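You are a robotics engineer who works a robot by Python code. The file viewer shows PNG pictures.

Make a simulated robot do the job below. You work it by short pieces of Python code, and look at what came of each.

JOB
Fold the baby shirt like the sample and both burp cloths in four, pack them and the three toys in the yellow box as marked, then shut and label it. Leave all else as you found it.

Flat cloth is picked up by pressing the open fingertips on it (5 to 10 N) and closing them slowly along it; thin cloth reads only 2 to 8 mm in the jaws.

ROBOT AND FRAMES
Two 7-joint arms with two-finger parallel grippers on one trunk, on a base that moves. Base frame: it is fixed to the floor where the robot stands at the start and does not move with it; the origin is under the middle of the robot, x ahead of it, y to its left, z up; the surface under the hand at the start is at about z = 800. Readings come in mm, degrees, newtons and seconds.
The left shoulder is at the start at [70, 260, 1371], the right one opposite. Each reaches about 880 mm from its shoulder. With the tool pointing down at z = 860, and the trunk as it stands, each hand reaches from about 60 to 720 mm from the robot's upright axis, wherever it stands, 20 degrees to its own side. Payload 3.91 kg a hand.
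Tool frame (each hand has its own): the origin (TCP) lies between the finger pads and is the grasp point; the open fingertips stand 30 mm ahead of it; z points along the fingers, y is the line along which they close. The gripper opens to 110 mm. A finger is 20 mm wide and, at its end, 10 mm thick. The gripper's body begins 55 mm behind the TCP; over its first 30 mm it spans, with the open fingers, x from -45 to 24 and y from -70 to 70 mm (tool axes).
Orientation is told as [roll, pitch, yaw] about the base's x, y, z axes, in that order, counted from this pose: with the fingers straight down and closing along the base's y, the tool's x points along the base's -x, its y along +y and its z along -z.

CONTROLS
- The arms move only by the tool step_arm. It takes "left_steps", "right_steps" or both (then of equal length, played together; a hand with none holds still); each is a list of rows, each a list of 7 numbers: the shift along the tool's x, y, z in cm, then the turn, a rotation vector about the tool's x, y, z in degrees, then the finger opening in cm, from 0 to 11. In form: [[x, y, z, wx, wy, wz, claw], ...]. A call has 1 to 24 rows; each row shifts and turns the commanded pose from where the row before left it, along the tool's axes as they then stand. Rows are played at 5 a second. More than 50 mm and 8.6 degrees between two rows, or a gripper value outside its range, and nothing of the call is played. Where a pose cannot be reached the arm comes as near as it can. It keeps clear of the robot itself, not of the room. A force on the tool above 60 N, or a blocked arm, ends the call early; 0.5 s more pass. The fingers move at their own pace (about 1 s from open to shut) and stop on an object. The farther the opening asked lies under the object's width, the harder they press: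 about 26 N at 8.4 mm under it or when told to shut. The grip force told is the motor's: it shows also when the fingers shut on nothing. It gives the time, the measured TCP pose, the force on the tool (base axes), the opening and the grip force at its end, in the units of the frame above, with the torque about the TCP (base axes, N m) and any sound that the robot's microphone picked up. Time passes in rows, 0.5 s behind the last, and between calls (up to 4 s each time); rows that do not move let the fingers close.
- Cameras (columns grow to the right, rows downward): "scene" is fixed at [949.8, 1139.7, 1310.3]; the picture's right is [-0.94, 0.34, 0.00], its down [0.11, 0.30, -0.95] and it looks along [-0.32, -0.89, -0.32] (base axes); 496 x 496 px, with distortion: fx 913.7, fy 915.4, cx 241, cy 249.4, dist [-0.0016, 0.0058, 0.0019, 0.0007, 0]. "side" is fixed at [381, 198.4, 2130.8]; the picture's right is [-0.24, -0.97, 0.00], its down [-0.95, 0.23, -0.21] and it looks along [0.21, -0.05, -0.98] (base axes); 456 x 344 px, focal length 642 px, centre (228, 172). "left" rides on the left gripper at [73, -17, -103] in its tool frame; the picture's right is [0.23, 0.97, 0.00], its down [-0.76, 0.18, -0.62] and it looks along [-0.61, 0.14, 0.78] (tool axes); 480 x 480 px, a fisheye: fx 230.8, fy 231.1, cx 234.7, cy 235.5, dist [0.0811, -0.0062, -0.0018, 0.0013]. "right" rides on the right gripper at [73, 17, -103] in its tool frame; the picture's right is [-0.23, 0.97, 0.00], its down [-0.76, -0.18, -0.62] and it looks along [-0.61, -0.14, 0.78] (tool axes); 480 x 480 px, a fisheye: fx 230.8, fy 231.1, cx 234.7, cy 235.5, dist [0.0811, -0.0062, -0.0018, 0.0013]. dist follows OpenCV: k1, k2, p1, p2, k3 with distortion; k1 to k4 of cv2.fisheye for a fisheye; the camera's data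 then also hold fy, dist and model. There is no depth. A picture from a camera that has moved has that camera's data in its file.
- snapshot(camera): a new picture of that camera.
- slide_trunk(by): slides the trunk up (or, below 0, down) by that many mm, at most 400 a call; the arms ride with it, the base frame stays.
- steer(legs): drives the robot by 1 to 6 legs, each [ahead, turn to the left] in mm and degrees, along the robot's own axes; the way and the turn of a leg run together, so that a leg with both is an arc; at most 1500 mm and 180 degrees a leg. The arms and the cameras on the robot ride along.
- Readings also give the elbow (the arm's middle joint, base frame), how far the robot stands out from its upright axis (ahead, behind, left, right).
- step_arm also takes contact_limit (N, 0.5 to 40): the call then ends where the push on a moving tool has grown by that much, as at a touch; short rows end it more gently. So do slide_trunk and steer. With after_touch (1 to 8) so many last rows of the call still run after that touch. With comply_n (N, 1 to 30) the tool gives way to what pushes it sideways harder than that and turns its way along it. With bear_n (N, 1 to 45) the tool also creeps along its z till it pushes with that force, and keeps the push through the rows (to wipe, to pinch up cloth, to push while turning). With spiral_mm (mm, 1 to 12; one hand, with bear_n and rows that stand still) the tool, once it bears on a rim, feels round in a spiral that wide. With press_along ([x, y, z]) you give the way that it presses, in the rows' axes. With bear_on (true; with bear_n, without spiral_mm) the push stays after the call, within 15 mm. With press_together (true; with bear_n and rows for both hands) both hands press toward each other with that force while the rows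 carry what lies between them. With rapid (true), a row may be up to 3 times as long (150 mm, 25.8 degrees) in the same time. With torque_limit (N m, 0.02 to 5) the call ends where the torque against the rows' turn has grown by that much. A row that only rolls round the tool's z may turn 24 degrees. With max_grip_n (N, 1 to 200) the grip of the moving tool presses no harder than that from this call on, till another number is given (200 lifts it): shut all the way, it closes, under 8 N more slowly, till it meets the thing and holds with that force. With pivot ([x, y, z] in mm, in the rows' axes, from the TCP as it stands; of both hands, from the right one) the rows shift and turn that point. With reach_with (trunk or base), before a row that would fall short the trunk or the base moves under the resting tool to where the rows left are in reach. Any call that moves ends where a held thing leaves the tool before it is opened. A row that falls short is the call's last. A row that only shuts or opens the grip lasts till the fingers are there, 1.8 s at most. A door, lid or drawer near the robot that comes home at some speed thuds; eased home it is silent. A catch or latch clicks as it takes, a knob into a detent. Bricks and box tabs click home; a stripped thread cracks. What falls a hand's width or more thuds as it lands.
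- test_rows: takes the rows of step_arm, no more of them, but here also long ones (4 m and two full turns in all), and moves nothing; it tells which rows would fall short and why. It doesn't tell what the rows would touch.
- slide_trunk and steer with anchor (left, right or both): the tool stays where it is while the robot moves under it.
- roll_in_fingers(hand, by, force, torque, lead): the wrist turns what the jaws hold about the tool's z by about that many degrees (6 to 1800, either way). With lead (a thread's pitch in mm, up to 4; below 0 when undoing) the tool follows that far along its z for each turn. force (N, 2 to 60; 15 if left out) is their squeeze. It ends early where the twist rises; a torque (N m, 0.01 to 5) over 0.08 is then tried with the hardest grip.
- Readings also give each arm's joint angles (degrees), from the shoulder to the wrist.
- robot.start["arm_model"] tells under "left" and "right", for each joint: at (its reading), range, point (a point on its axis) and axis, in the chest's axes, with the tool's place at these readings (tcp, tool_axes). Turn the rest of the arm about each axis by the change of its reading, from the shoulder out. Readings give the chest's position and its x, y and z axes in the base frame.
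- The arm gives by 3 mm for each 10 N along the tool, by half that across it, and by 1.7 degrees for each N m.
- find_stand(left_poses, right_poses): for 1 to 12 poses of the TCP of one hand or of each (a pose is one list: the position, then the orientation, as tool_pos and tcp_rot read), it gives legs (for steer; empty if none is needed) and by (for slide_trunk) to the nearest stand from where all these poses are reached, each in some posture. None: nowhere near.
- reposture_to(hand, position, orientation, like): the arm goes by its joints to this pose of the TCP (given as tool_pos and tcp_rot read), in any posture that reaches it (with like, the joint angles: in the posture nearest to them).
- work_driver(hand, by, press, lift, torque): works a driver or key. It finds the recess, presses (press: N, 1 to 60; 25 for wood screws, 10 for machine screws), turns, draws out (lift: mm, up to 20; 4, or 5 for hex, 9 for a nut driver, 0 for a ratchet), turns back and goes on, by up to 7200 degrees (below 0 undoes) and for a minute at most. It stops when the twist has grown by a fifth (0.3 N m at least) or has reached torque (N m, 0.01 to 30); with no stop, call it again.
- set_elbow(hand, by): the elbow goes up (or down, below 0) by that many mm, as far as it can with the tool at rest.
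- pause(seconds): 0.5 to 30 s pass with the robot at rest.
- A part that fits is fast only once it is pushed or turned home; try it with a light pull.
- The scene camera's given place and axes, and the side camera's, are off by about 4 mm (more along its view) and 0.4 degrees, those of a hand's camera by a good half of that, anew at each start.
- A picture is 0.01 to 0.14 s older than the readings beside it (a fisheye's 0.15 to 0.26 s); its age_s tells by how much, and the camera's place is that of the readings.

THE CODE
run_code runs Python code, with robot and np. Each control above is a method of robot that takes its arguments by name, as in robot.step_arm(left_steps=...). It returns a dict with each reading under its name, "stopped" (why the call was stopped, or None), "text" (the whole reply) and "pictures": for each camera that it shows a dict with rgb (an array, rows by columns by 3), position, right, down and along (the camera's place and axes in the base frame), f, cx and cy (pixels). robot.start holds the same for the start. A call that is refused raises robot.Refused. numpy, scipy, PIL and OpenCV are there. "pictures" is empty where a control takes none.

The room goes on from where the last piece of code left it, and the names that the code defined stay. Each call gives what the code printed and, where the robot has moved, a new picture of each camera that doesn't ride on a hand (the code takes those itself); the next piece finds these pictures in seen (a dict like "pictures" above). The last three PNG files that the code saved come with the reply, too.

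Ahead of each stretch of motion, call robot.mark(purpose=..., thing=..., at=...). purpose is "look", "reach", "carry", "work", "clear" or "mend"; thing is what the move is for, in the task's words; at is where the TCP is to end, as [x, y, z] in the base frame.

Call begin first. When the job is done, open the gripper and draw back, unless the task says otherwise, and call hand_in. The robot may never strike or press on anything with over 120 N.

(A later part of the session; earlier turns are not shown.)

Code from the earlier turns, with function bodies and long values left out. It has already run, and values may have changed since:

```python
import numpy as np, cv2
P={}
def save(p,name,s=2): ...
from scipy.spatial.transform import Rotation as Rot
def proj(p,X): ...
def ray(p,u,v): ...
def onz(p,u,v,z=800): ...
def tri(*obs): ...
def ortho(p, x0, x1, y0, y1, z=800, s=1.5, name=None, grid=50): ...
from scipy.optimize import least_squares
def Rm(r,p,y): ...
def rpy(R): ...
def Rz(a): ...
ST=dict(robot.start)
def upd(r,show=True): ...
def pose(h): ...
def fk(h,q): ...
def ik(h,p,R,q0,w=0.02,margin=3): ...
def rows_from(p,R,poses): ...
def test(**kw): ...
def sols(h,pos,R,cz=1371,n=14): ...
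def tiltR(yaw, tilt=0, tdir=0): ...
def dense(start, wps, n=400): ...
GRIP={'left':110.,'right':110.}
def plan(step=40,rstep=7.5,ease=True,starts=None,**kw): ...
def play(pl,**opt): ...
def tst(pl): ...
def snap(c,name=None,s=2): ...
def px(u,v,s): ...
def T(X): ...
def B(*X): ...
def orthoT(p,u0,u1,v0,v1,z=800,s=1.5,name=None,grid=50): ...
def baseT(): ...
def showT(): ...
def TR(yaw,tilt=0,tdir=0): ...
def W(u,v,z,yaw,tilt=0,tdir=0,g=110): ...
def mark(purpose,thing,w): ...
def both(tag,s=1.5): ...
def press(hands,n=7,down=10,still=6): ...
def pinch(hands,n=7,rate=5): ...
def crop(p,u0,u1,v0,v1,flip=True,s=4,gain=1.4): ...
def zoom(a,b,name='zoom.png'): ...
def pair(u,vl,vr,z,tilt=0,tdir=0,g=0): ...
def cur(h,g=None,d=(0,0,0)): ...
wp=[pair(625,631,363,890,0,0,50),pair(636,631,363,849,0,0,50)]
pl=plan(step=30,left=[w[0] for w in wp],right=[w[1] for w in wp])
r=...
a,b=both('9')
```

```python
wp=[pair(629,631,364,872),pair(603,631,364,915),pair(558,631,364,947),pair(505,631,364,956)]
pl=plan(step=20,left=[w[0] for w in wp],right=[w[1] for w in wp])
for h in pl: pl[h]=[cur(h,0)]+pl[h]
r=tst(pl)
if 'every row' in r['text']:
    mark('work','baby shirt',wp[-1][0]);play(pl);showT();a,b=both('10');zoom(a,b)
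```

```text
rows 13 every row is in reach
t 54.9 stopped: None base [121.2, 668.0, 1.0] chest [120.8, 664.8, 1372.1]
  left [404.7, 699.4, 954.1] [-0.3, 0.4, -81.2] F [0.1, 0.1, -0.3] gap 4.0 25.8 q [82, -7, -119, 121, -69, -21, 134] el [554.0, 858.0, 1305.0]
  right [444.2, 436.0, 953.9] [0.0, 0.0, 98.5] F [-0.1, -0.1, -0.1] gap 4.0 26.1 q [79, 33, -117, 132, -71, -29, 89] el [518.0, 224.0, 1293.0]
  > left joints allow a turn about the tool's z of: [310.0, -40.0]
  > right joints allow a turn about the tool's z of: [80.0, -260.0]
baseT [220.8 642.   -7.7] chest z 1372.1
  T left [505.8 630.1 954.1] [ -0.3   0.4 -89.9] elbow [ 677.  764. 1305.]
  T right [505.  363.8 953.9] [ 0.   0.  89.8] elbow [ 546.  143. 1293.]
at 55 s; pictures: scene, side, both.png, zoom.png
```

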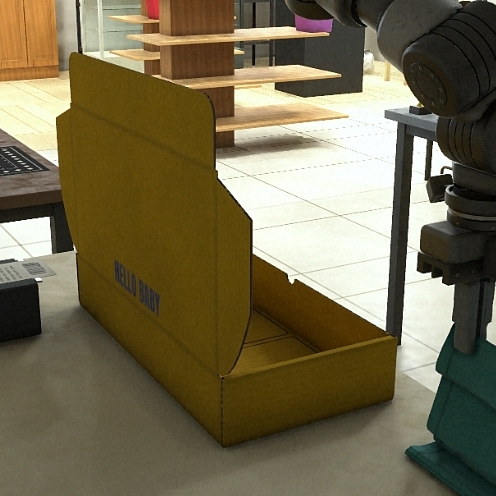

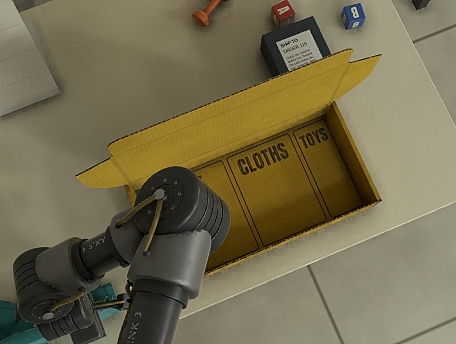

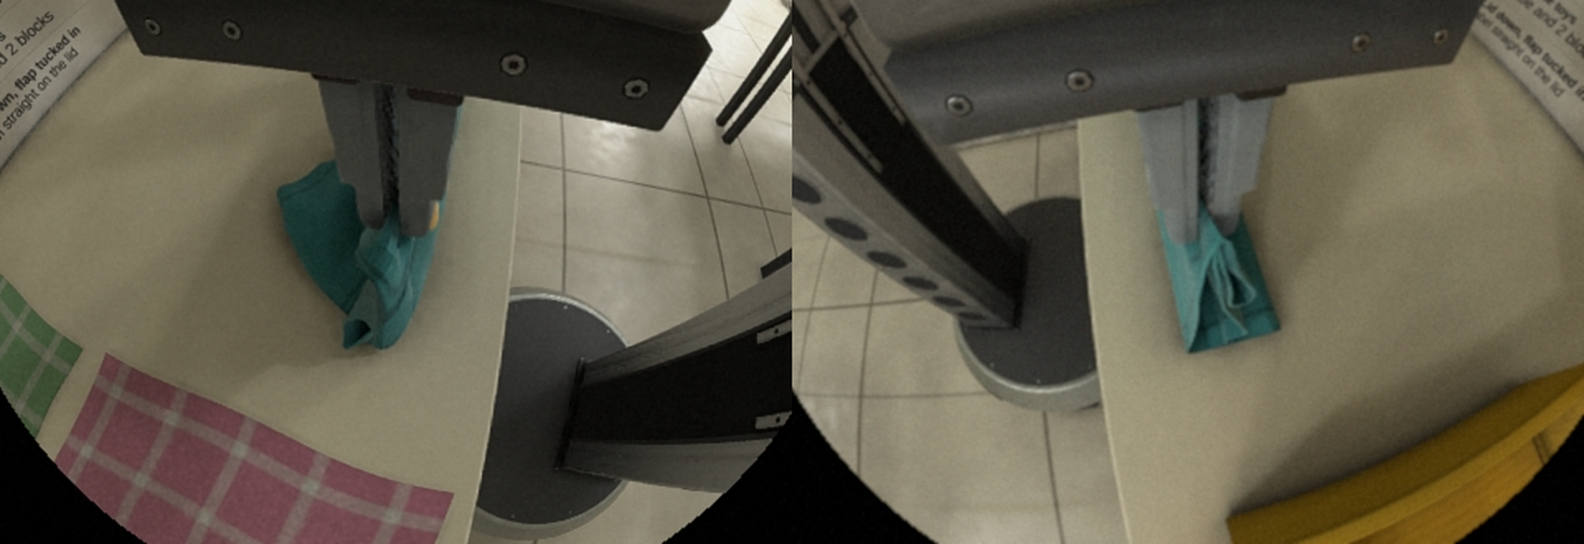

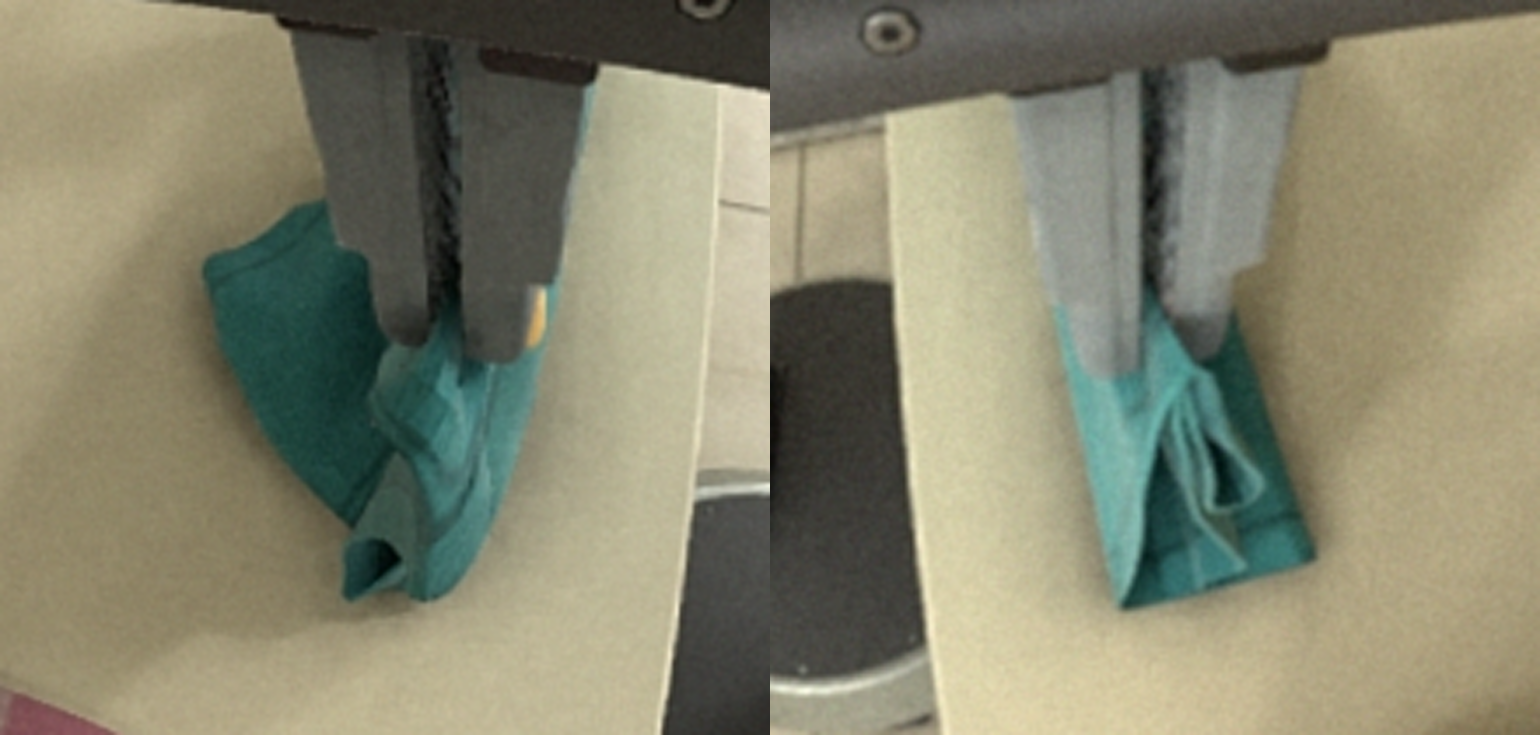

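```python
def p2(u,z,t,lean): 
    return W(u,630,z,-90,t,180,0),W(u,363+30*np.sin(np.radians(lean)),z,90,np.hypot(t,lean),180+np.degrees(np.arctan2(lean,t)),0)
wp=[p2(561,942,8,3),p2(596,913,14,6),p2(620,876,19,9),p2(629,844,22,9)]
pl=plan(step=18,left=[w[0] for w in wp],right=[w[1] for w in wp])
def armT(h,w,q0=None):
    x,y,hd=ST['robot x, y, heading'];c=np.array(ST['chest position']);Rb=Rz(hd)
    q,e=ik(h,Rb.T@(w[0]-c),Rb.T@w[1],np.array(ST[h+'_joint angles']) if q0 is None else q0)
    return q,e,np.array([T(Rb@p+c) for p in fk(h,q)[2]])
print(armT('right',wp[-1][1])[2][3:].round())
r=tst(pl)
if 'every row' in r['text']:
    mark('work','baby shirt',wp[-1][0]);play(pl);showT();a,b=both('11');zoom(a,b)
```

```text
[[ 600.  283. 1242.]
 [ 719.  416. 1091.]
 [ 700.  397. 1018.]
 [ 679.  388.  968.]]
rows 12 every row is in reach
t 58.5 stopped: None base [121.2, 668.0, 1.0] chest [120.8, 664.4, 1372.0]
  left [526.5, 718.7, 844.2] [-21.6, -0.2, -81.4] F [0.4, -0.1, 0.0] gap 4.0 26.2 q [72, 0, -123, 72, -56, 14, 82] el [542.0, 905.0, 1239.0]
  right [566.3, 458.8, 843.6] [22.0, 8.8, 100.6] F [-0.1, 0.2, 0.3] gap 4.0 26.3 q [72, 10, -122, 68, -72, 7, 52] el [547.0, 368.0, 1237.0]
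  > left joints allow a turn about the tool's z of: [270.0, -100.0]
  > right joints allow a turn about the tool's z of: [120.0, -230.0]
baseT [220.8 642.   -7.7] chest z 1372.0
  T left [629.2 630.8 844.2] [-21.6  -0.2 -90.1] elbow [ 673.  813. 1239.]
  T right [629.2 367.9 843.6] [22.   8.8 91.9] elbow [ 596.  281. 1237.]
at 59 s; pictures: scene, side, both.png, zoom.png
```

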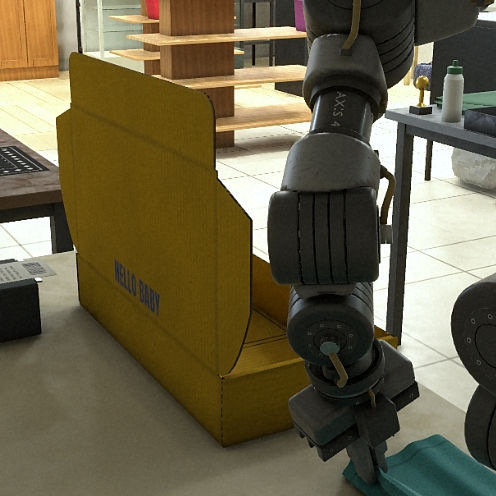

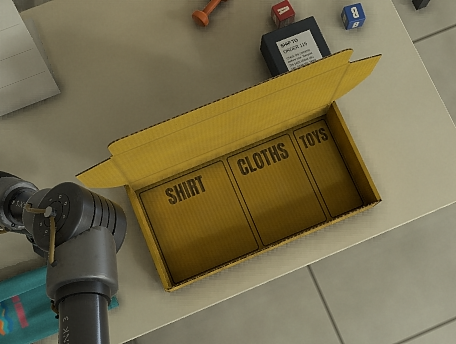

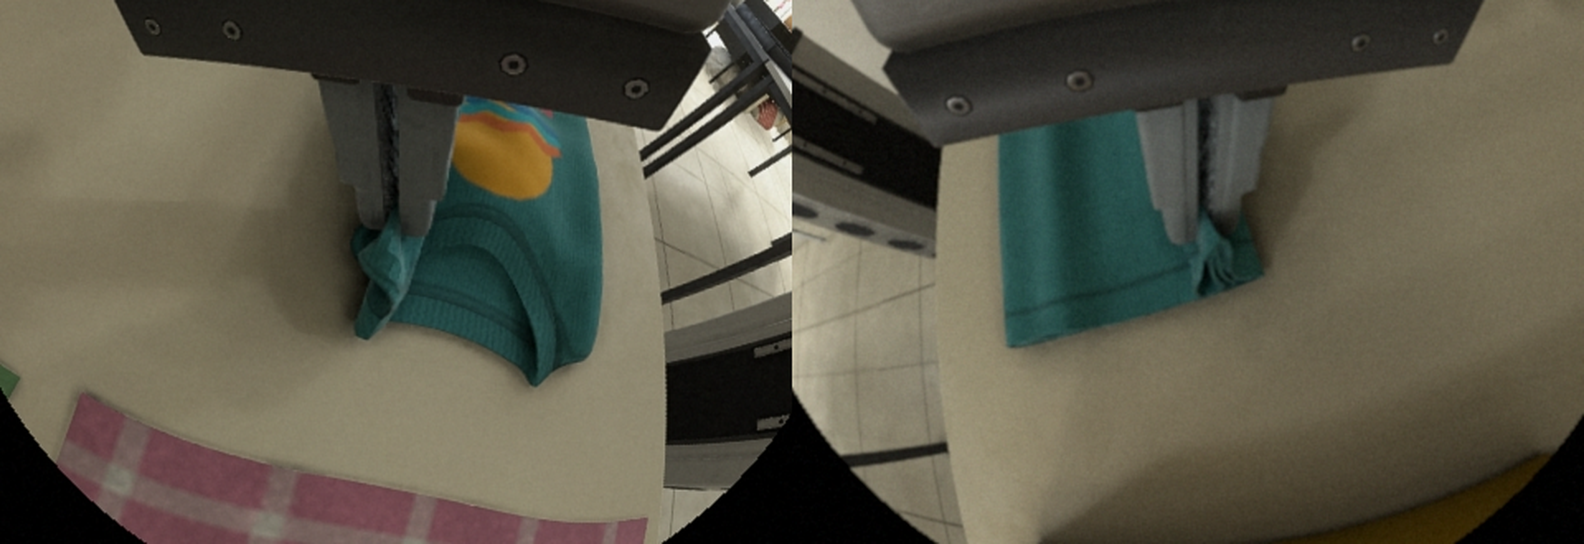

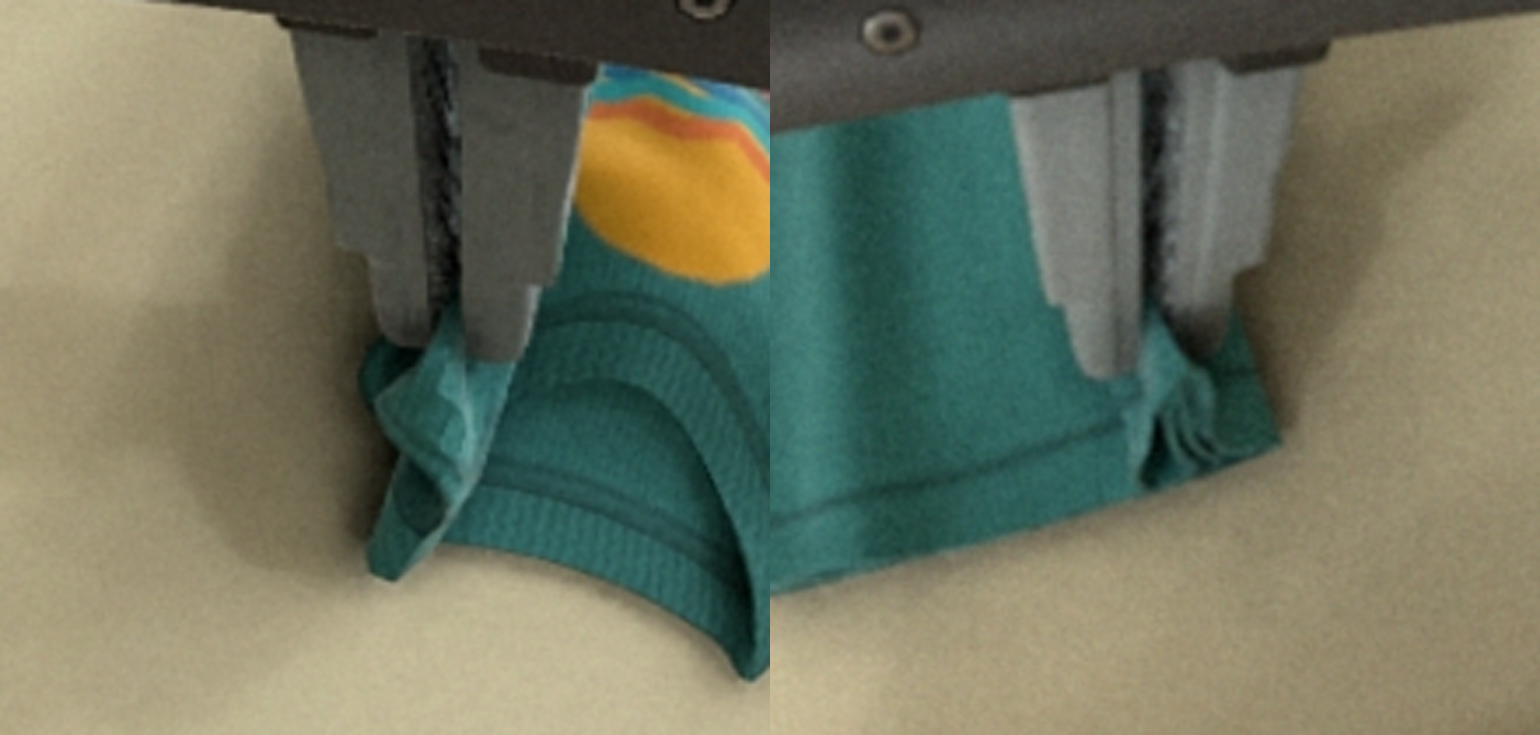

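```python
def fixed(sdbox=(0,200,200,344),scbox=(290,496,352,496),name='fix.png',s=4):
    sd=snap('side');sc=snap('scene')
    A=crop(sd,*sdbox,flip=False,s=s);Bb=crop(sc,*scbox,flip=False,s=s)
    H=max(A.shape[0],Bb.shape[0]);f=lambda X:np.pad(X,((0,H-X.shape[0]),(0,0),(0,0)))
    save(np.hstack([f(A),f(Bb)]),name,1);return sd,sc
_=fixed()
```

```text
at 59 s; pictures: fix.png
```

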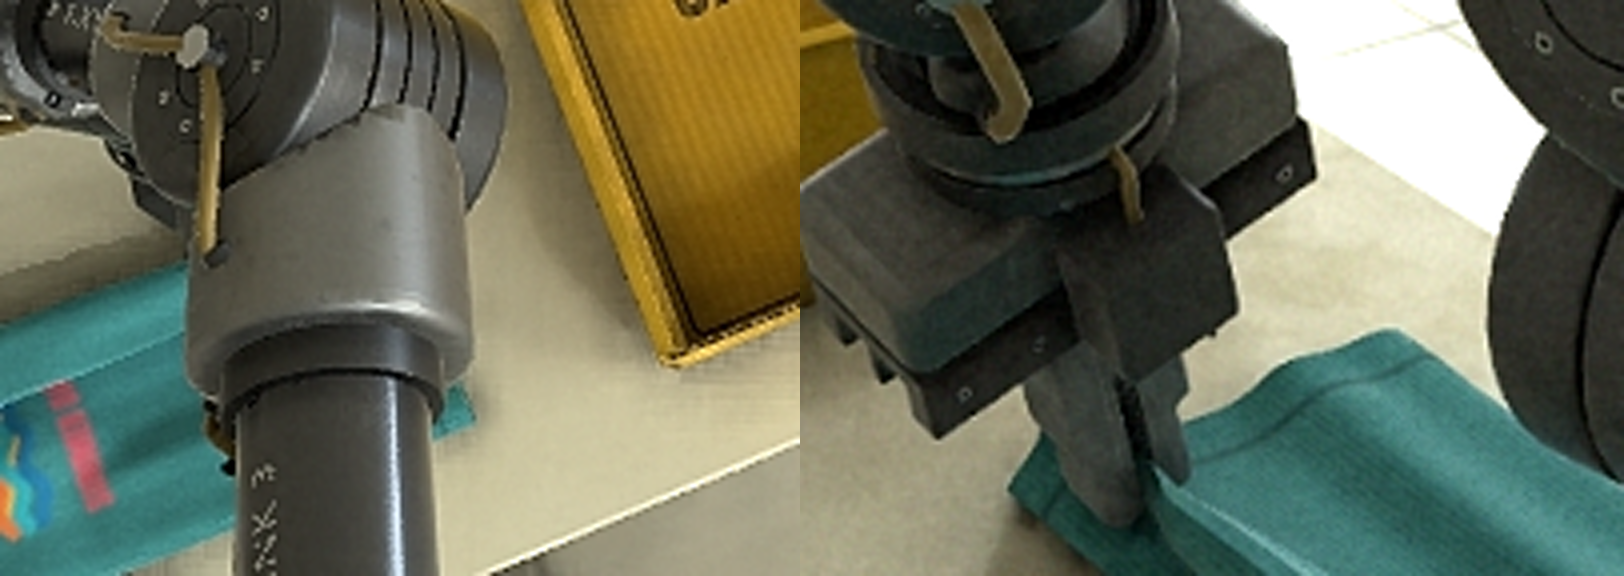

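```python
def tipw(tu,tv,h,yaw,tilt,tdir,g=0,z0=803):
    R=TR(yaw,tilt,tdir);return (B(tu,tv,z0+h)-30*R[:,2],R,g)
def p3(tu,h,t,lean): return tipw(tu,631,h,-90,t,180),tipw(tu,363,h,90,np.hypot(t,lean),180+np.degrees(np.arctan2(lean,t)))
wp=[p3(595,50,28,9),p3(555,72,36,9)]
pl=plan(step=18,rstep=5,left=[w[0] for w in wp],right=[w[1] for w in wp])
wq=[p3(570,50,38,9),p3(583,34,38,9),p3(603,25,38,9),p3(625,14,38,9)]
print(armT('right',wq[-1][1])[2][3:].round())
r=test(left=[w[0] for w in wp+wq],right=[w[1] for w in wp+wq])
if 'every row' in r['text']:
    mark('mend','baby shirt',wp[-1][0]);play(pl);showT();a,b=both('12');zoom(a,b);_=fixed()
```

```text
[[ 589.  395. 1194.]
 [ 762.  450. 1047.]
 [ 751.  394.  994.]
 [ 718.  386.  950.]]
right hand would fall short: row 6 (row 6: joint 3 at its end (1 is at the shoulder); short by 13.0 mm and 0.0 degrees; another posture of the arm reaches the last pose; with reach_with the robot looks for a place from which the rows are in reach)
at 59 s; pictures: scene, side
```

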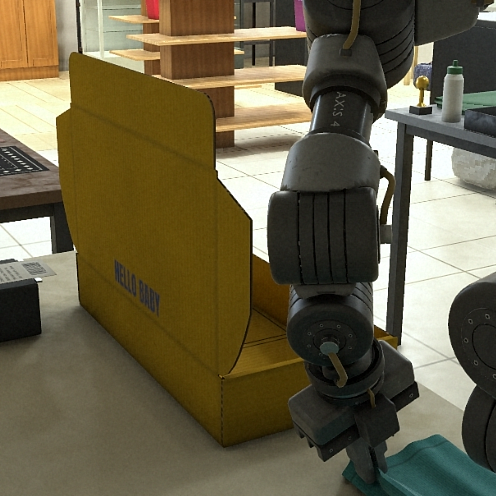

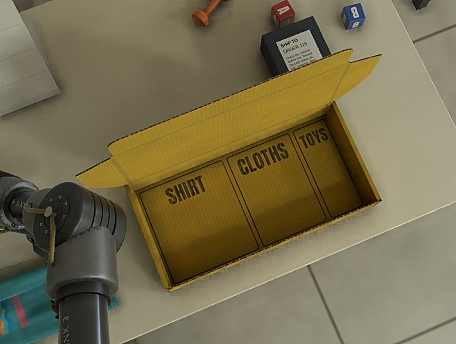

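```python
wq=[p3(570,50,37,7),p3(583,34,36,7),p3(603,25,34,7),p3(625,14,32,7)]
r=test(left=[w[0] for w in wp+wq],right=[w[1] for w in wp+wq])
if 'every row' in r['text']:
    mark('mend','baby shirt',wp[-1][0]);play(pl);showT();a,b=both('12');zoom(a,b);_=fixed()
```

```text
every row is in reach
t 60.6 stopped: None base [121.2, 668.0, 1.0] chest [120.7, 664.2, 1371.3]
  left [470.2, 709.2, 899.0] [-36.3, 0.3, -81.4] F [0.6, 0.0, -0.3] gap 4.0 25.6 q [74, 2, -118, 80, -62, 25, 86] el [547.0, 918.0, 1251.0]
  right [510.4, 449.6, 898.8] [36.6, 8.4, 101.4] F [-0.2, -0.1, -0.3] gap 4.0 26.0 q [78, 11, -127, 78, -76, 23, 58] el [558.0, 364.0, 1272.0]
  > left joints allow a turn about the tool's z of: [270.0, -90.0]
  > right joints allow a turn about the tool's z of: [110.0, -240.0]
baseT [220.8 642.   -7.7] chest z 1371.3
  T left [572.1 629.9 899. ] [-36.3   0.3 -90.1] elbow [ 680.  825. 1251.]
  T right [572.5 367.2 898.8] [36.6  8.4 92.7] elbow [ 607.  275. 1272.]
at 61 s; pictures: scene, side, both.png, zoom.png, fix.png
```

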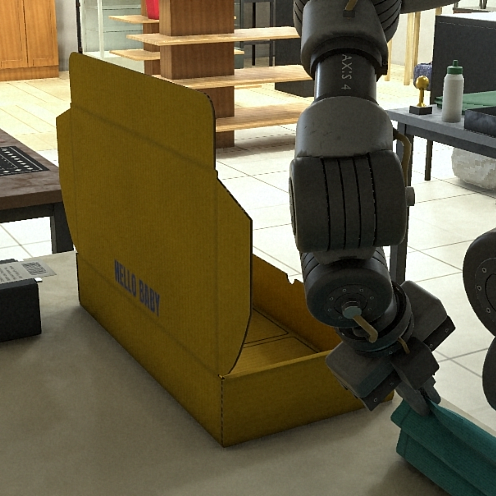

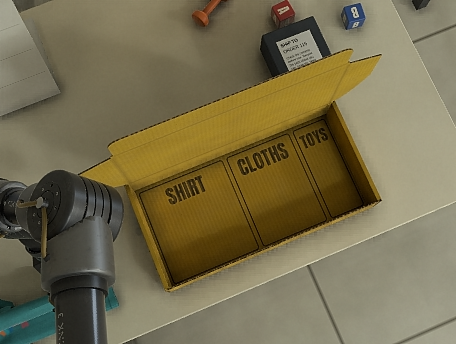

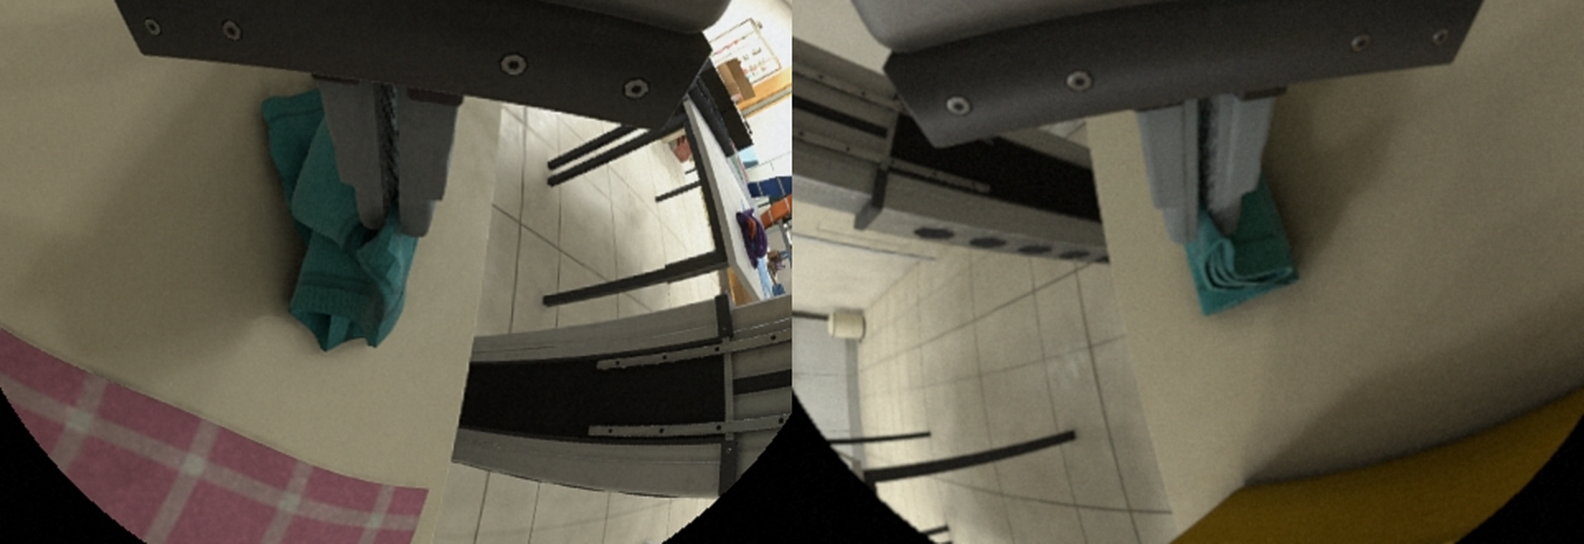

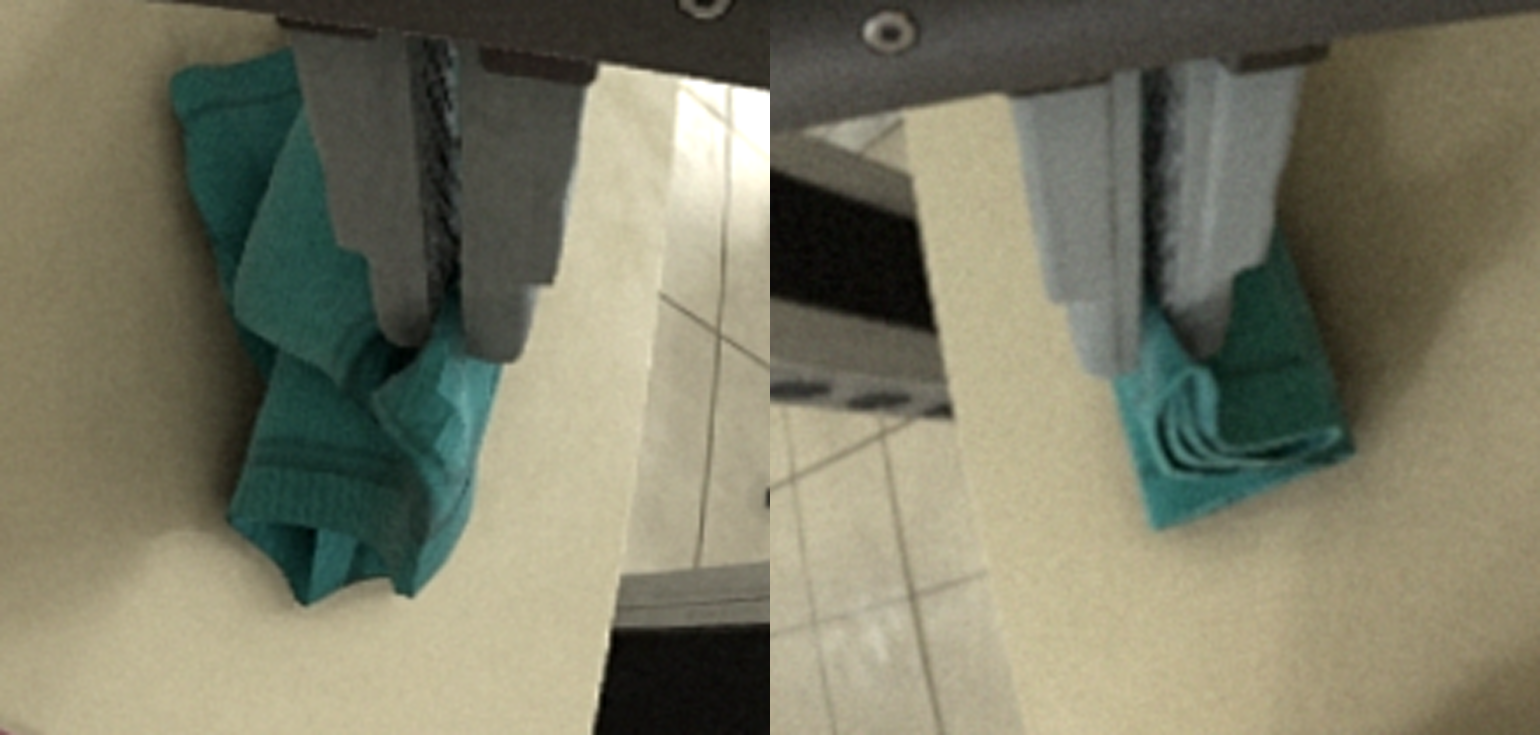

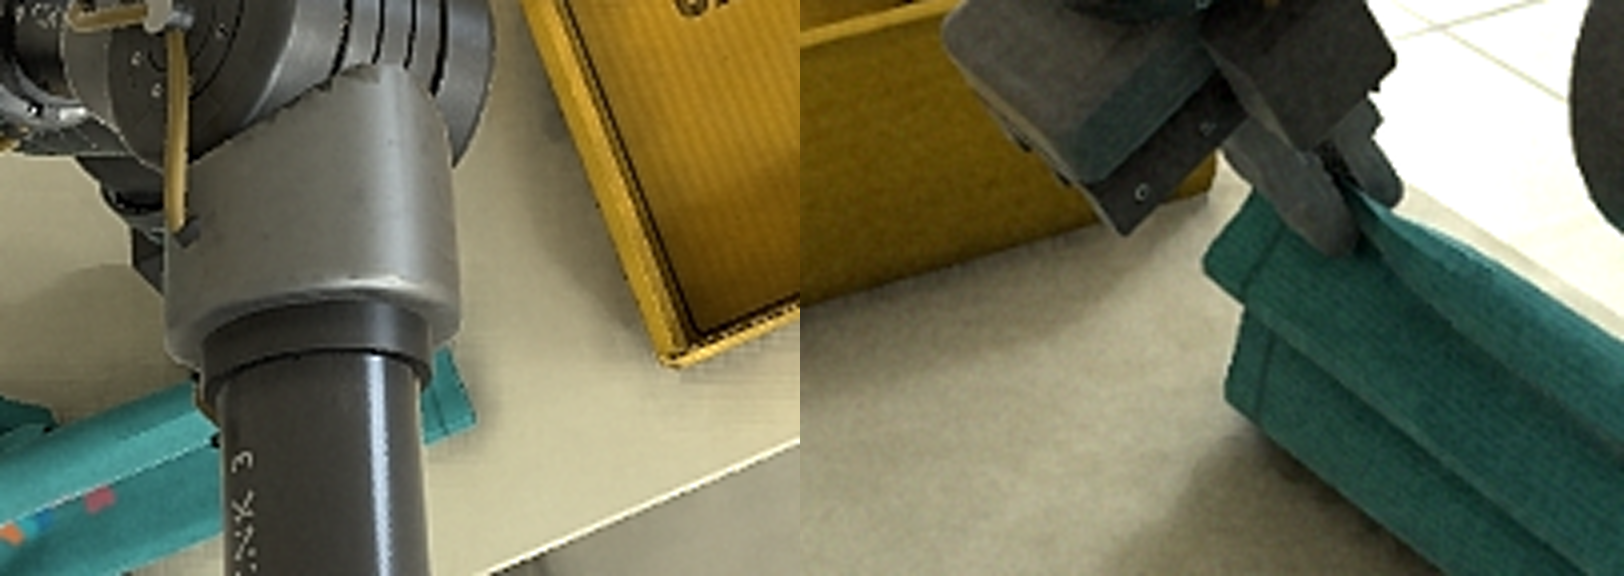

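```python
mark('mend','baby shirt',B(630,622,899))
upd(robot.steer(legs=[[56,0]]));showT();a,b=both('13');zoom(a,b);_=fixed()
```

```text
t 62.4 stopped: None base [175.6, 666.3, 0.6] chest [180.4, 665.1, 1371.2]
  left [529.6, 710.6, 898.0] [-36.4, 0.3, -81.3] F [1.0, -0.4, -0.5] gap 4.0 26.5 q [74, 2, -118, 80, -62, 25, 86] el [603.0, 919.0, 1251.0]
  right [569.6, 450.8, 897.5] [36.8, 8.4, 101.4] F [0.2, 0.1, -0.3] gap 4.0 25.6 q [78, 11, -127, 78, -76, 23, 58] el [615.0, 366.0, 1272.0]
baseT [274.4 632.1  -8.1] chest z 1371.2
  T left [631.  622.3 898. ] [-36.4   0.3 -90. ] elbow [ 735.  817. 1251.]
  T right [631.2 359.5 897.5] [36.8  8.4 92.7] elbow [ 663.  269. 1272.]
at 63 s; pictures: scene, side, both.png, zoom.png, fix.png
```

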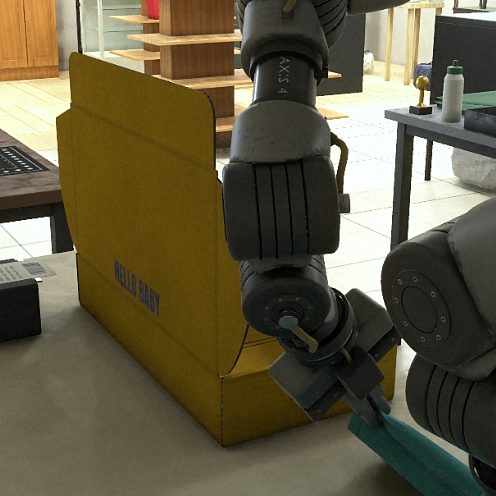

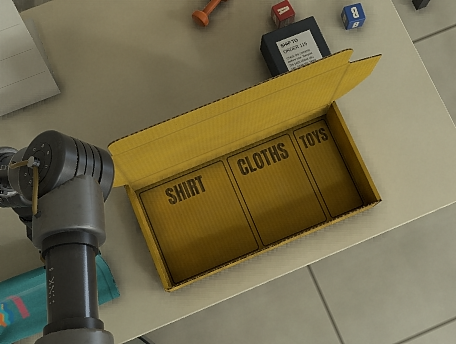

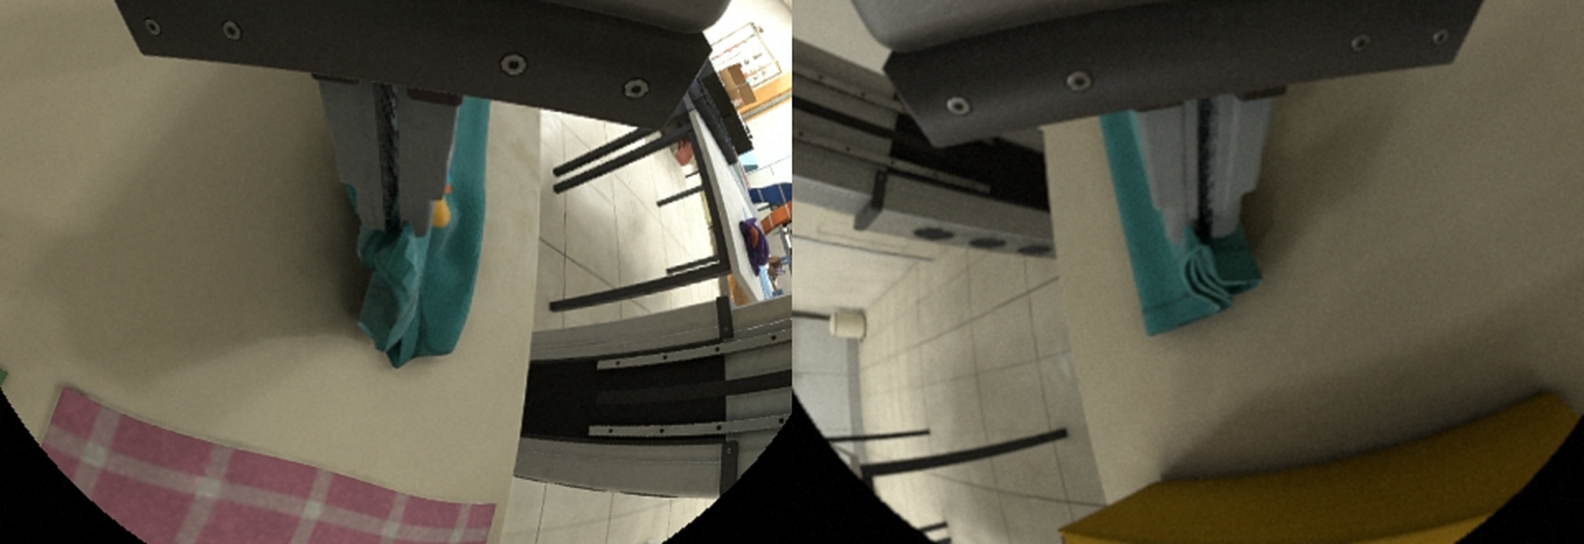

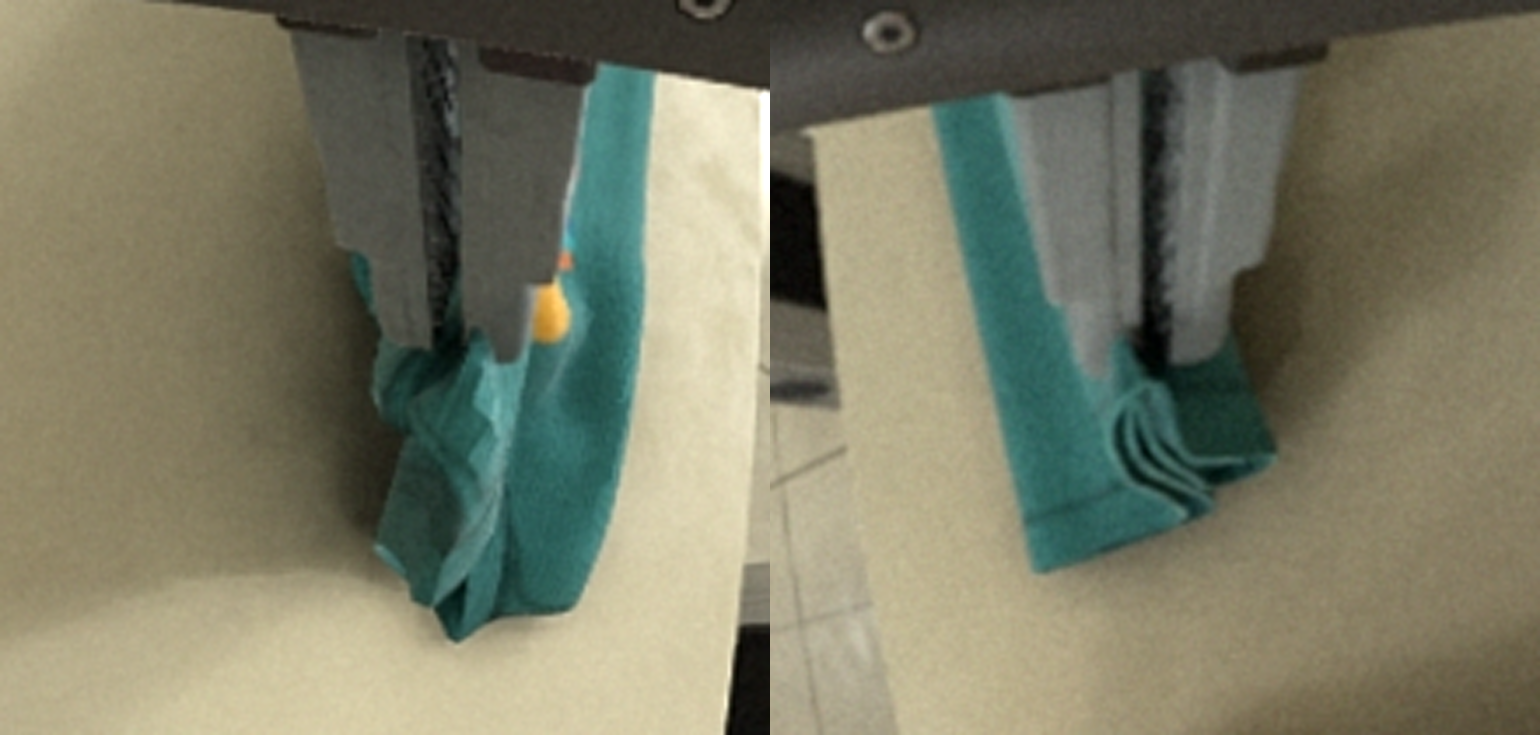

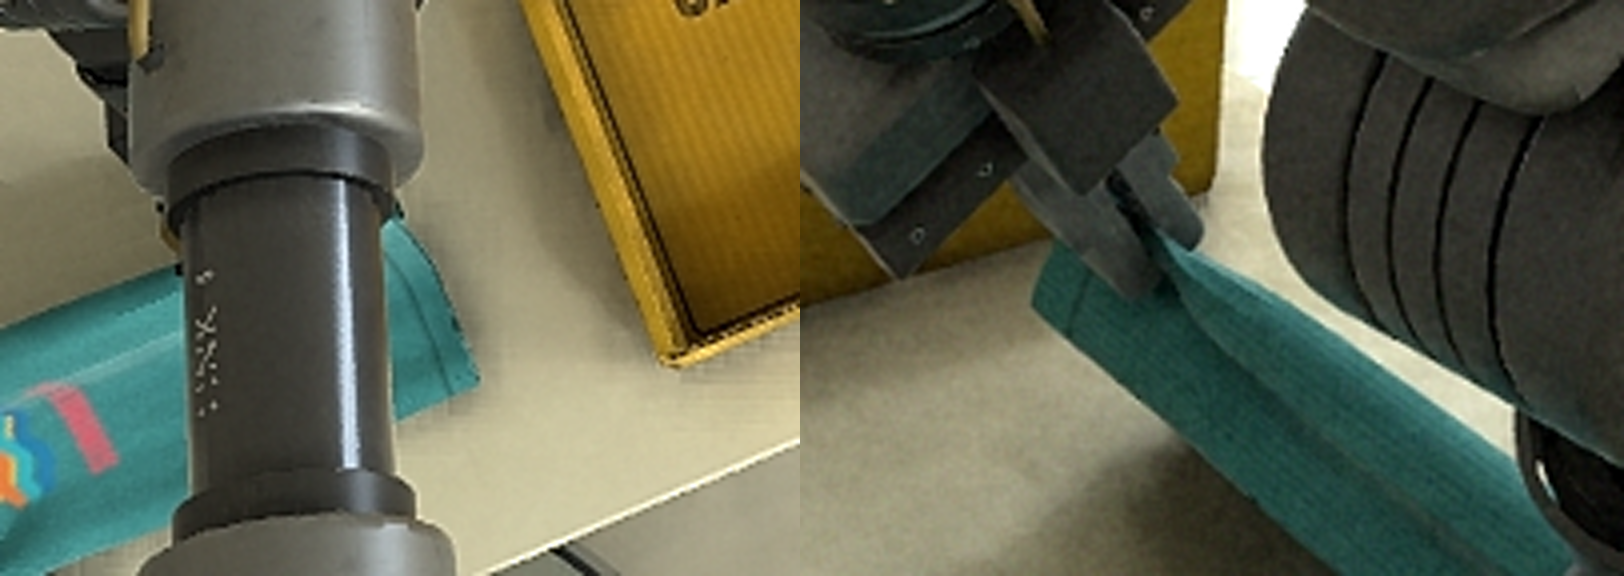

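```python
def zpx(which,x,y):
    if which=='l': return (370-x/3.5-.5,290-y/3.5-.5)
    return (340-(x-770)/3.5-.5,290-y/3.5-.5)
def onv(p,u,v,vv):
    d=T(ray(p,u,v));o=T(p['position']);return o+d*(vv-o[1])/d[1]
def onu(p,u,v,uu):
    d=T(ray(p,u,v));o=T(p['position']);return o+d*(uu-o[0])/d[0]
sc=snap('scene')
print(T(tri((b,*zpx('r',1276,455)),(sc,348,428.7))[0]),tri((b,*zpx('r',1276,455)),(sc,348,428.7))[1])
for n,(x,y) in dict(corner=(1276,455),bend=(1185,465),pleat=(1140,388),b1=(1212,502),b2=(1187,516),crease1=(1038,572)).items():
    print(n,onv(b,*zpx('r',x,y),325).round(),onv(b,*zpx('r',x,y),332).round())
p,R=pose('right');print(T(p+30*R[:,2]))
```

```text
[623.94227965 323.03890115 851.5       ] [7.5, 7.5]
corner [619. 325. 859.] [600. 332. 811.]
bend [615. 325. 886.] [594. 332. 847.]
pleat [638. 325. 934.] [625. 332. 912.]
b1 [587. 325. 826.] [558. 332. 768.]
b2 [575. 325. 817.] [541. 332. 756.]
crease1 [514. 325. 805.] [460. 332. 740.]
[613.44904333 355.10304243 873.73575826]
at 63 s; pictures: none, as the robot has not moved
```

```python
def refit(p,pts,uvs,wp=4.,wr=.4):
    def mk(x):
        q=dict(p);Rr=Rot.from_rotvec(np.radians(x[3:])).as_matrix();q['position']=p['position']+x[:3]
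        for k in('right','down','along'): q[k]=Rr@p[k]
        return q
    f=lambda x:np.r_[(proj(mk(x),pts)-uvs).ravel()/1.5,x[:3]/wp,x[3:]/wr]
    s=least_squares(f,np.zeros(6));print('refit',s.x.round(2),(proj(mk(s.x),pts)-uvs).round(1).tolist());return mk(s.x)
P0L=np.array([505.1,381.1,959.8]);P0R=np.array([446.8,-97.2,911.3])
pts=np.array([B(559,302,803),B(491,229,800),P0L+[0,60,-30],P0L+[0,-60,-30],P0R+[0,60,-30]])
uvs=np.array([px(915,1057,2.4),px(943,958,2.4),px(1009,852,2.4),px(870,743,2.4),px(680,591,2.4)])
print((proj(P['scene'],pts)-uvs).round(1))
SC=refit(P['scene'],pts,uvs)
def scn():
    p=snap('scene');q=dict(SC);q['rgb']=p['rgb'];return q
X,e=tri((b,*zpx('r',1276,455)),(SC,348,428.7));print(T(X).round(),e)
for n,A,S in[('BLtop',(535,905),(378,557)),('FLtop',(950,808),(500,874)),('BRtop',(185,605),(1003,303)),('flapL',(601,527),(230,528)),('foldL',(520,408),(335,468)),('flapR',(136,283),(1144,163))]:
    X,e=tri((SC,*px(*A,2.4)),(P['side'],*px(*S,3)));print(n,T(X).round(),e)
for n,A in[('BLbot',(537,1072)),('FLbot',(943,958)),('BRbot',(195,732))]: print(n,T(onz(SC,*px(*A,2.4))).round())
```

```text
[[10.8  2.7]
 [ 7.4  3.3]
 [ 9.   1.6]
 [ 9.3  2.3]
 [ 9.3  3.2]]
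refit [-2.06 -0.1   0.57  0.25  0.11 -0.41] [[1.4, 0.0], [-1.7, 0.6], [-0.4, -0.8], [0.3, -0.2], [0.9, 0.6]]
[618. 325. 846.] [3.7, 3.7]
BLtop [712. 231. 883.] [2.9, 2.9]
FLtop [489. 232. 881.] [2.7, 2.7]
BRtop [ 712. -222.  882.] [1.3, 1.3]
flapL [ 714.  289. 1068.] [2.2, 2.2]
foldL [ 714.  220. 1100.] [1.3, 1.3]
flapR [ 713. -281. 1068.] [0.4, 0.4]
BLbot [712. 228. 800.]
FLbot [488. 229. 800.]
BRbot [ 712. -223.  800.]
at 63 s; pictures: none, as the robot has not moved
```

```python
def p3(tu,h,t,lean): return tipw(tu,621,h,-90,t,180),tipw(tu,355,h,90,np.hypot(t,lean),180+np.degrees(np.arctan2(lean,t)))
for t in(48,44,40,36,33):
    wq=[p3(624,50,(36+t)/2,9),p3(632,31,t,9),p3(646,23,t,9),p3(662,14,t,9)]
    print(t,end=' ');r=test(left=[w[0] for w in wq],right=[w[1] for w in wq])
    q,e,pp=armT('right',wq[-1][1]);print(q.round(),round(e),pp[3:].round().tolist())
```

```text
48 left hand would fall short: row 4 (row 4: joint 3 at its end (1 is at the shoulder); short by 9.0 mm and 0.0 degrees; the last pose is in reach with the trunk moved by -50.0 mm; with reach_with the robot looks for a place from which the rows are in reach)
right hand would fall short: row 2, 3, 4 (row 2: joint 3, 5 at its end (1 is at the shoulder); short by 6.0 mm and 2.0 degrees; another posture of the arm reaches the last pose; with reach_with the robot looks for a place from which the rows are in reach)
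[  67.   -6. -144.   37.  -81.   46.   31.] 36 [[650.0, 371.0, 1201.0], [806.0, 437.0, 1038.0], [792.0, 382.0, 985.0], [754.0, 375.0, 946.0]]
44 right hand would fall short: row 3, 4 (row 3: joint 3, 5 at its end (1 is at the shoulder); short by 5.0 mm and 0.0 degrees; another posture of the arm reaches the last pose; with reach_with the robot looks for a place from which the rows are in reach)
[  66.   -6. -144.   34.  -81.   45.   31.] 20 [[649.0, 376.0, 1198.0], [809.0, 439.0, 1039.0], [796.0, 384.0, 986.0], [759.0, 377.0, 945.0]]
40 every row is in reach
[  65.   -7. -144.   31.  -81.   44.   30.] 4 [[646.0, 382.0, 1194.0], [811.0, 441.0, 1039.0], [799.0, 386.0, 986.0], [764.0, 378.0, 944.0]]
36 every row is in reach
[  71.   -2. -142.   50.  -69.   38.   45.] 0 [[662.0, 347.0, 1228.0], [798.0, 431.0, 1056.0], [791.0, 387.0, 992.0], [759.0, 379.0, 949.0]]
33 every row is in reach
[  72.    1. -136.   55.  -70.   29.   48.] 0 [[663.0, 325.0, 1234.0], [793.0, 424.0, 1066.0], [781.0, 388.0, 999.0], [751.0, 379.0, 954.0]]
at 63 s; pictures: scene, side
```

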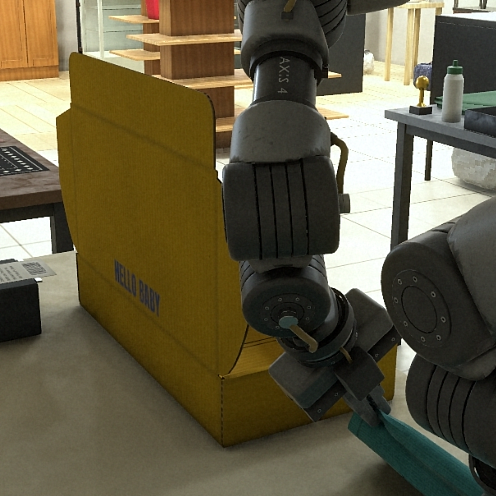

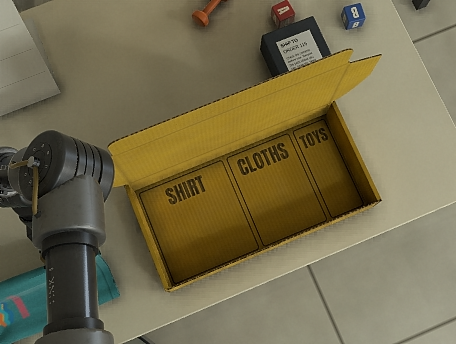

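```python
wq=[p3(623,50,39,9),p3(631,31,41,9),p3(646,24,40,9)]
pl=plan(step=12,left=[w[0] for w in wq],right=[w[1] for w in wq]);r=tst(pl)
if 'every row' in r['text']:
    mark('mend','baby shirt',wq[-1][0]);play(pl);showT();a,b=both('14');zoom(a,b);_=fixed()
```

```text
rows 7 every row is in reach
t 65.2 stopped: None base [175.1, 666.3, 0.6] chest [176.9, 665.0, 1371.3]
  left [561.3, 714.4, 851.0] [-39.7, -0.1, -81.3] F [0.3, 0.0, 0.0] gap 4.0 25.9 q [69, -5, -127, 56, -61, 39, 72] el [587.0, 871.0, 1222.0]
  right [601.1, 456.0, 851.1] [40.2, 8.5, 101.8] F [-0.2, -0.2, -0.1] gap 4.0 26.3 q [70, -2, -139, 48, -76, 38, 40] el [597.0, 444.0, 1222.0]
  > left joints allow a turn about the tool's z of: [260.0, -110.0]
  > right joints allow a turn about the tool's z of: [130.0, -220.0]
baseT [273.9 632.1  -8.1] chest z 1371.3
  T left [662.9 621.3 851. ] [-39.7  -0.1 -90. ] elbow [ 712.  772. 1222.]
  T right [663.2 359.8 851.1] [40.2  8.5 93.1] elbow [ 657.  349. 1222.]
at 65 s; pictures: scene, side, both.png, zoom.png, fix.png
```

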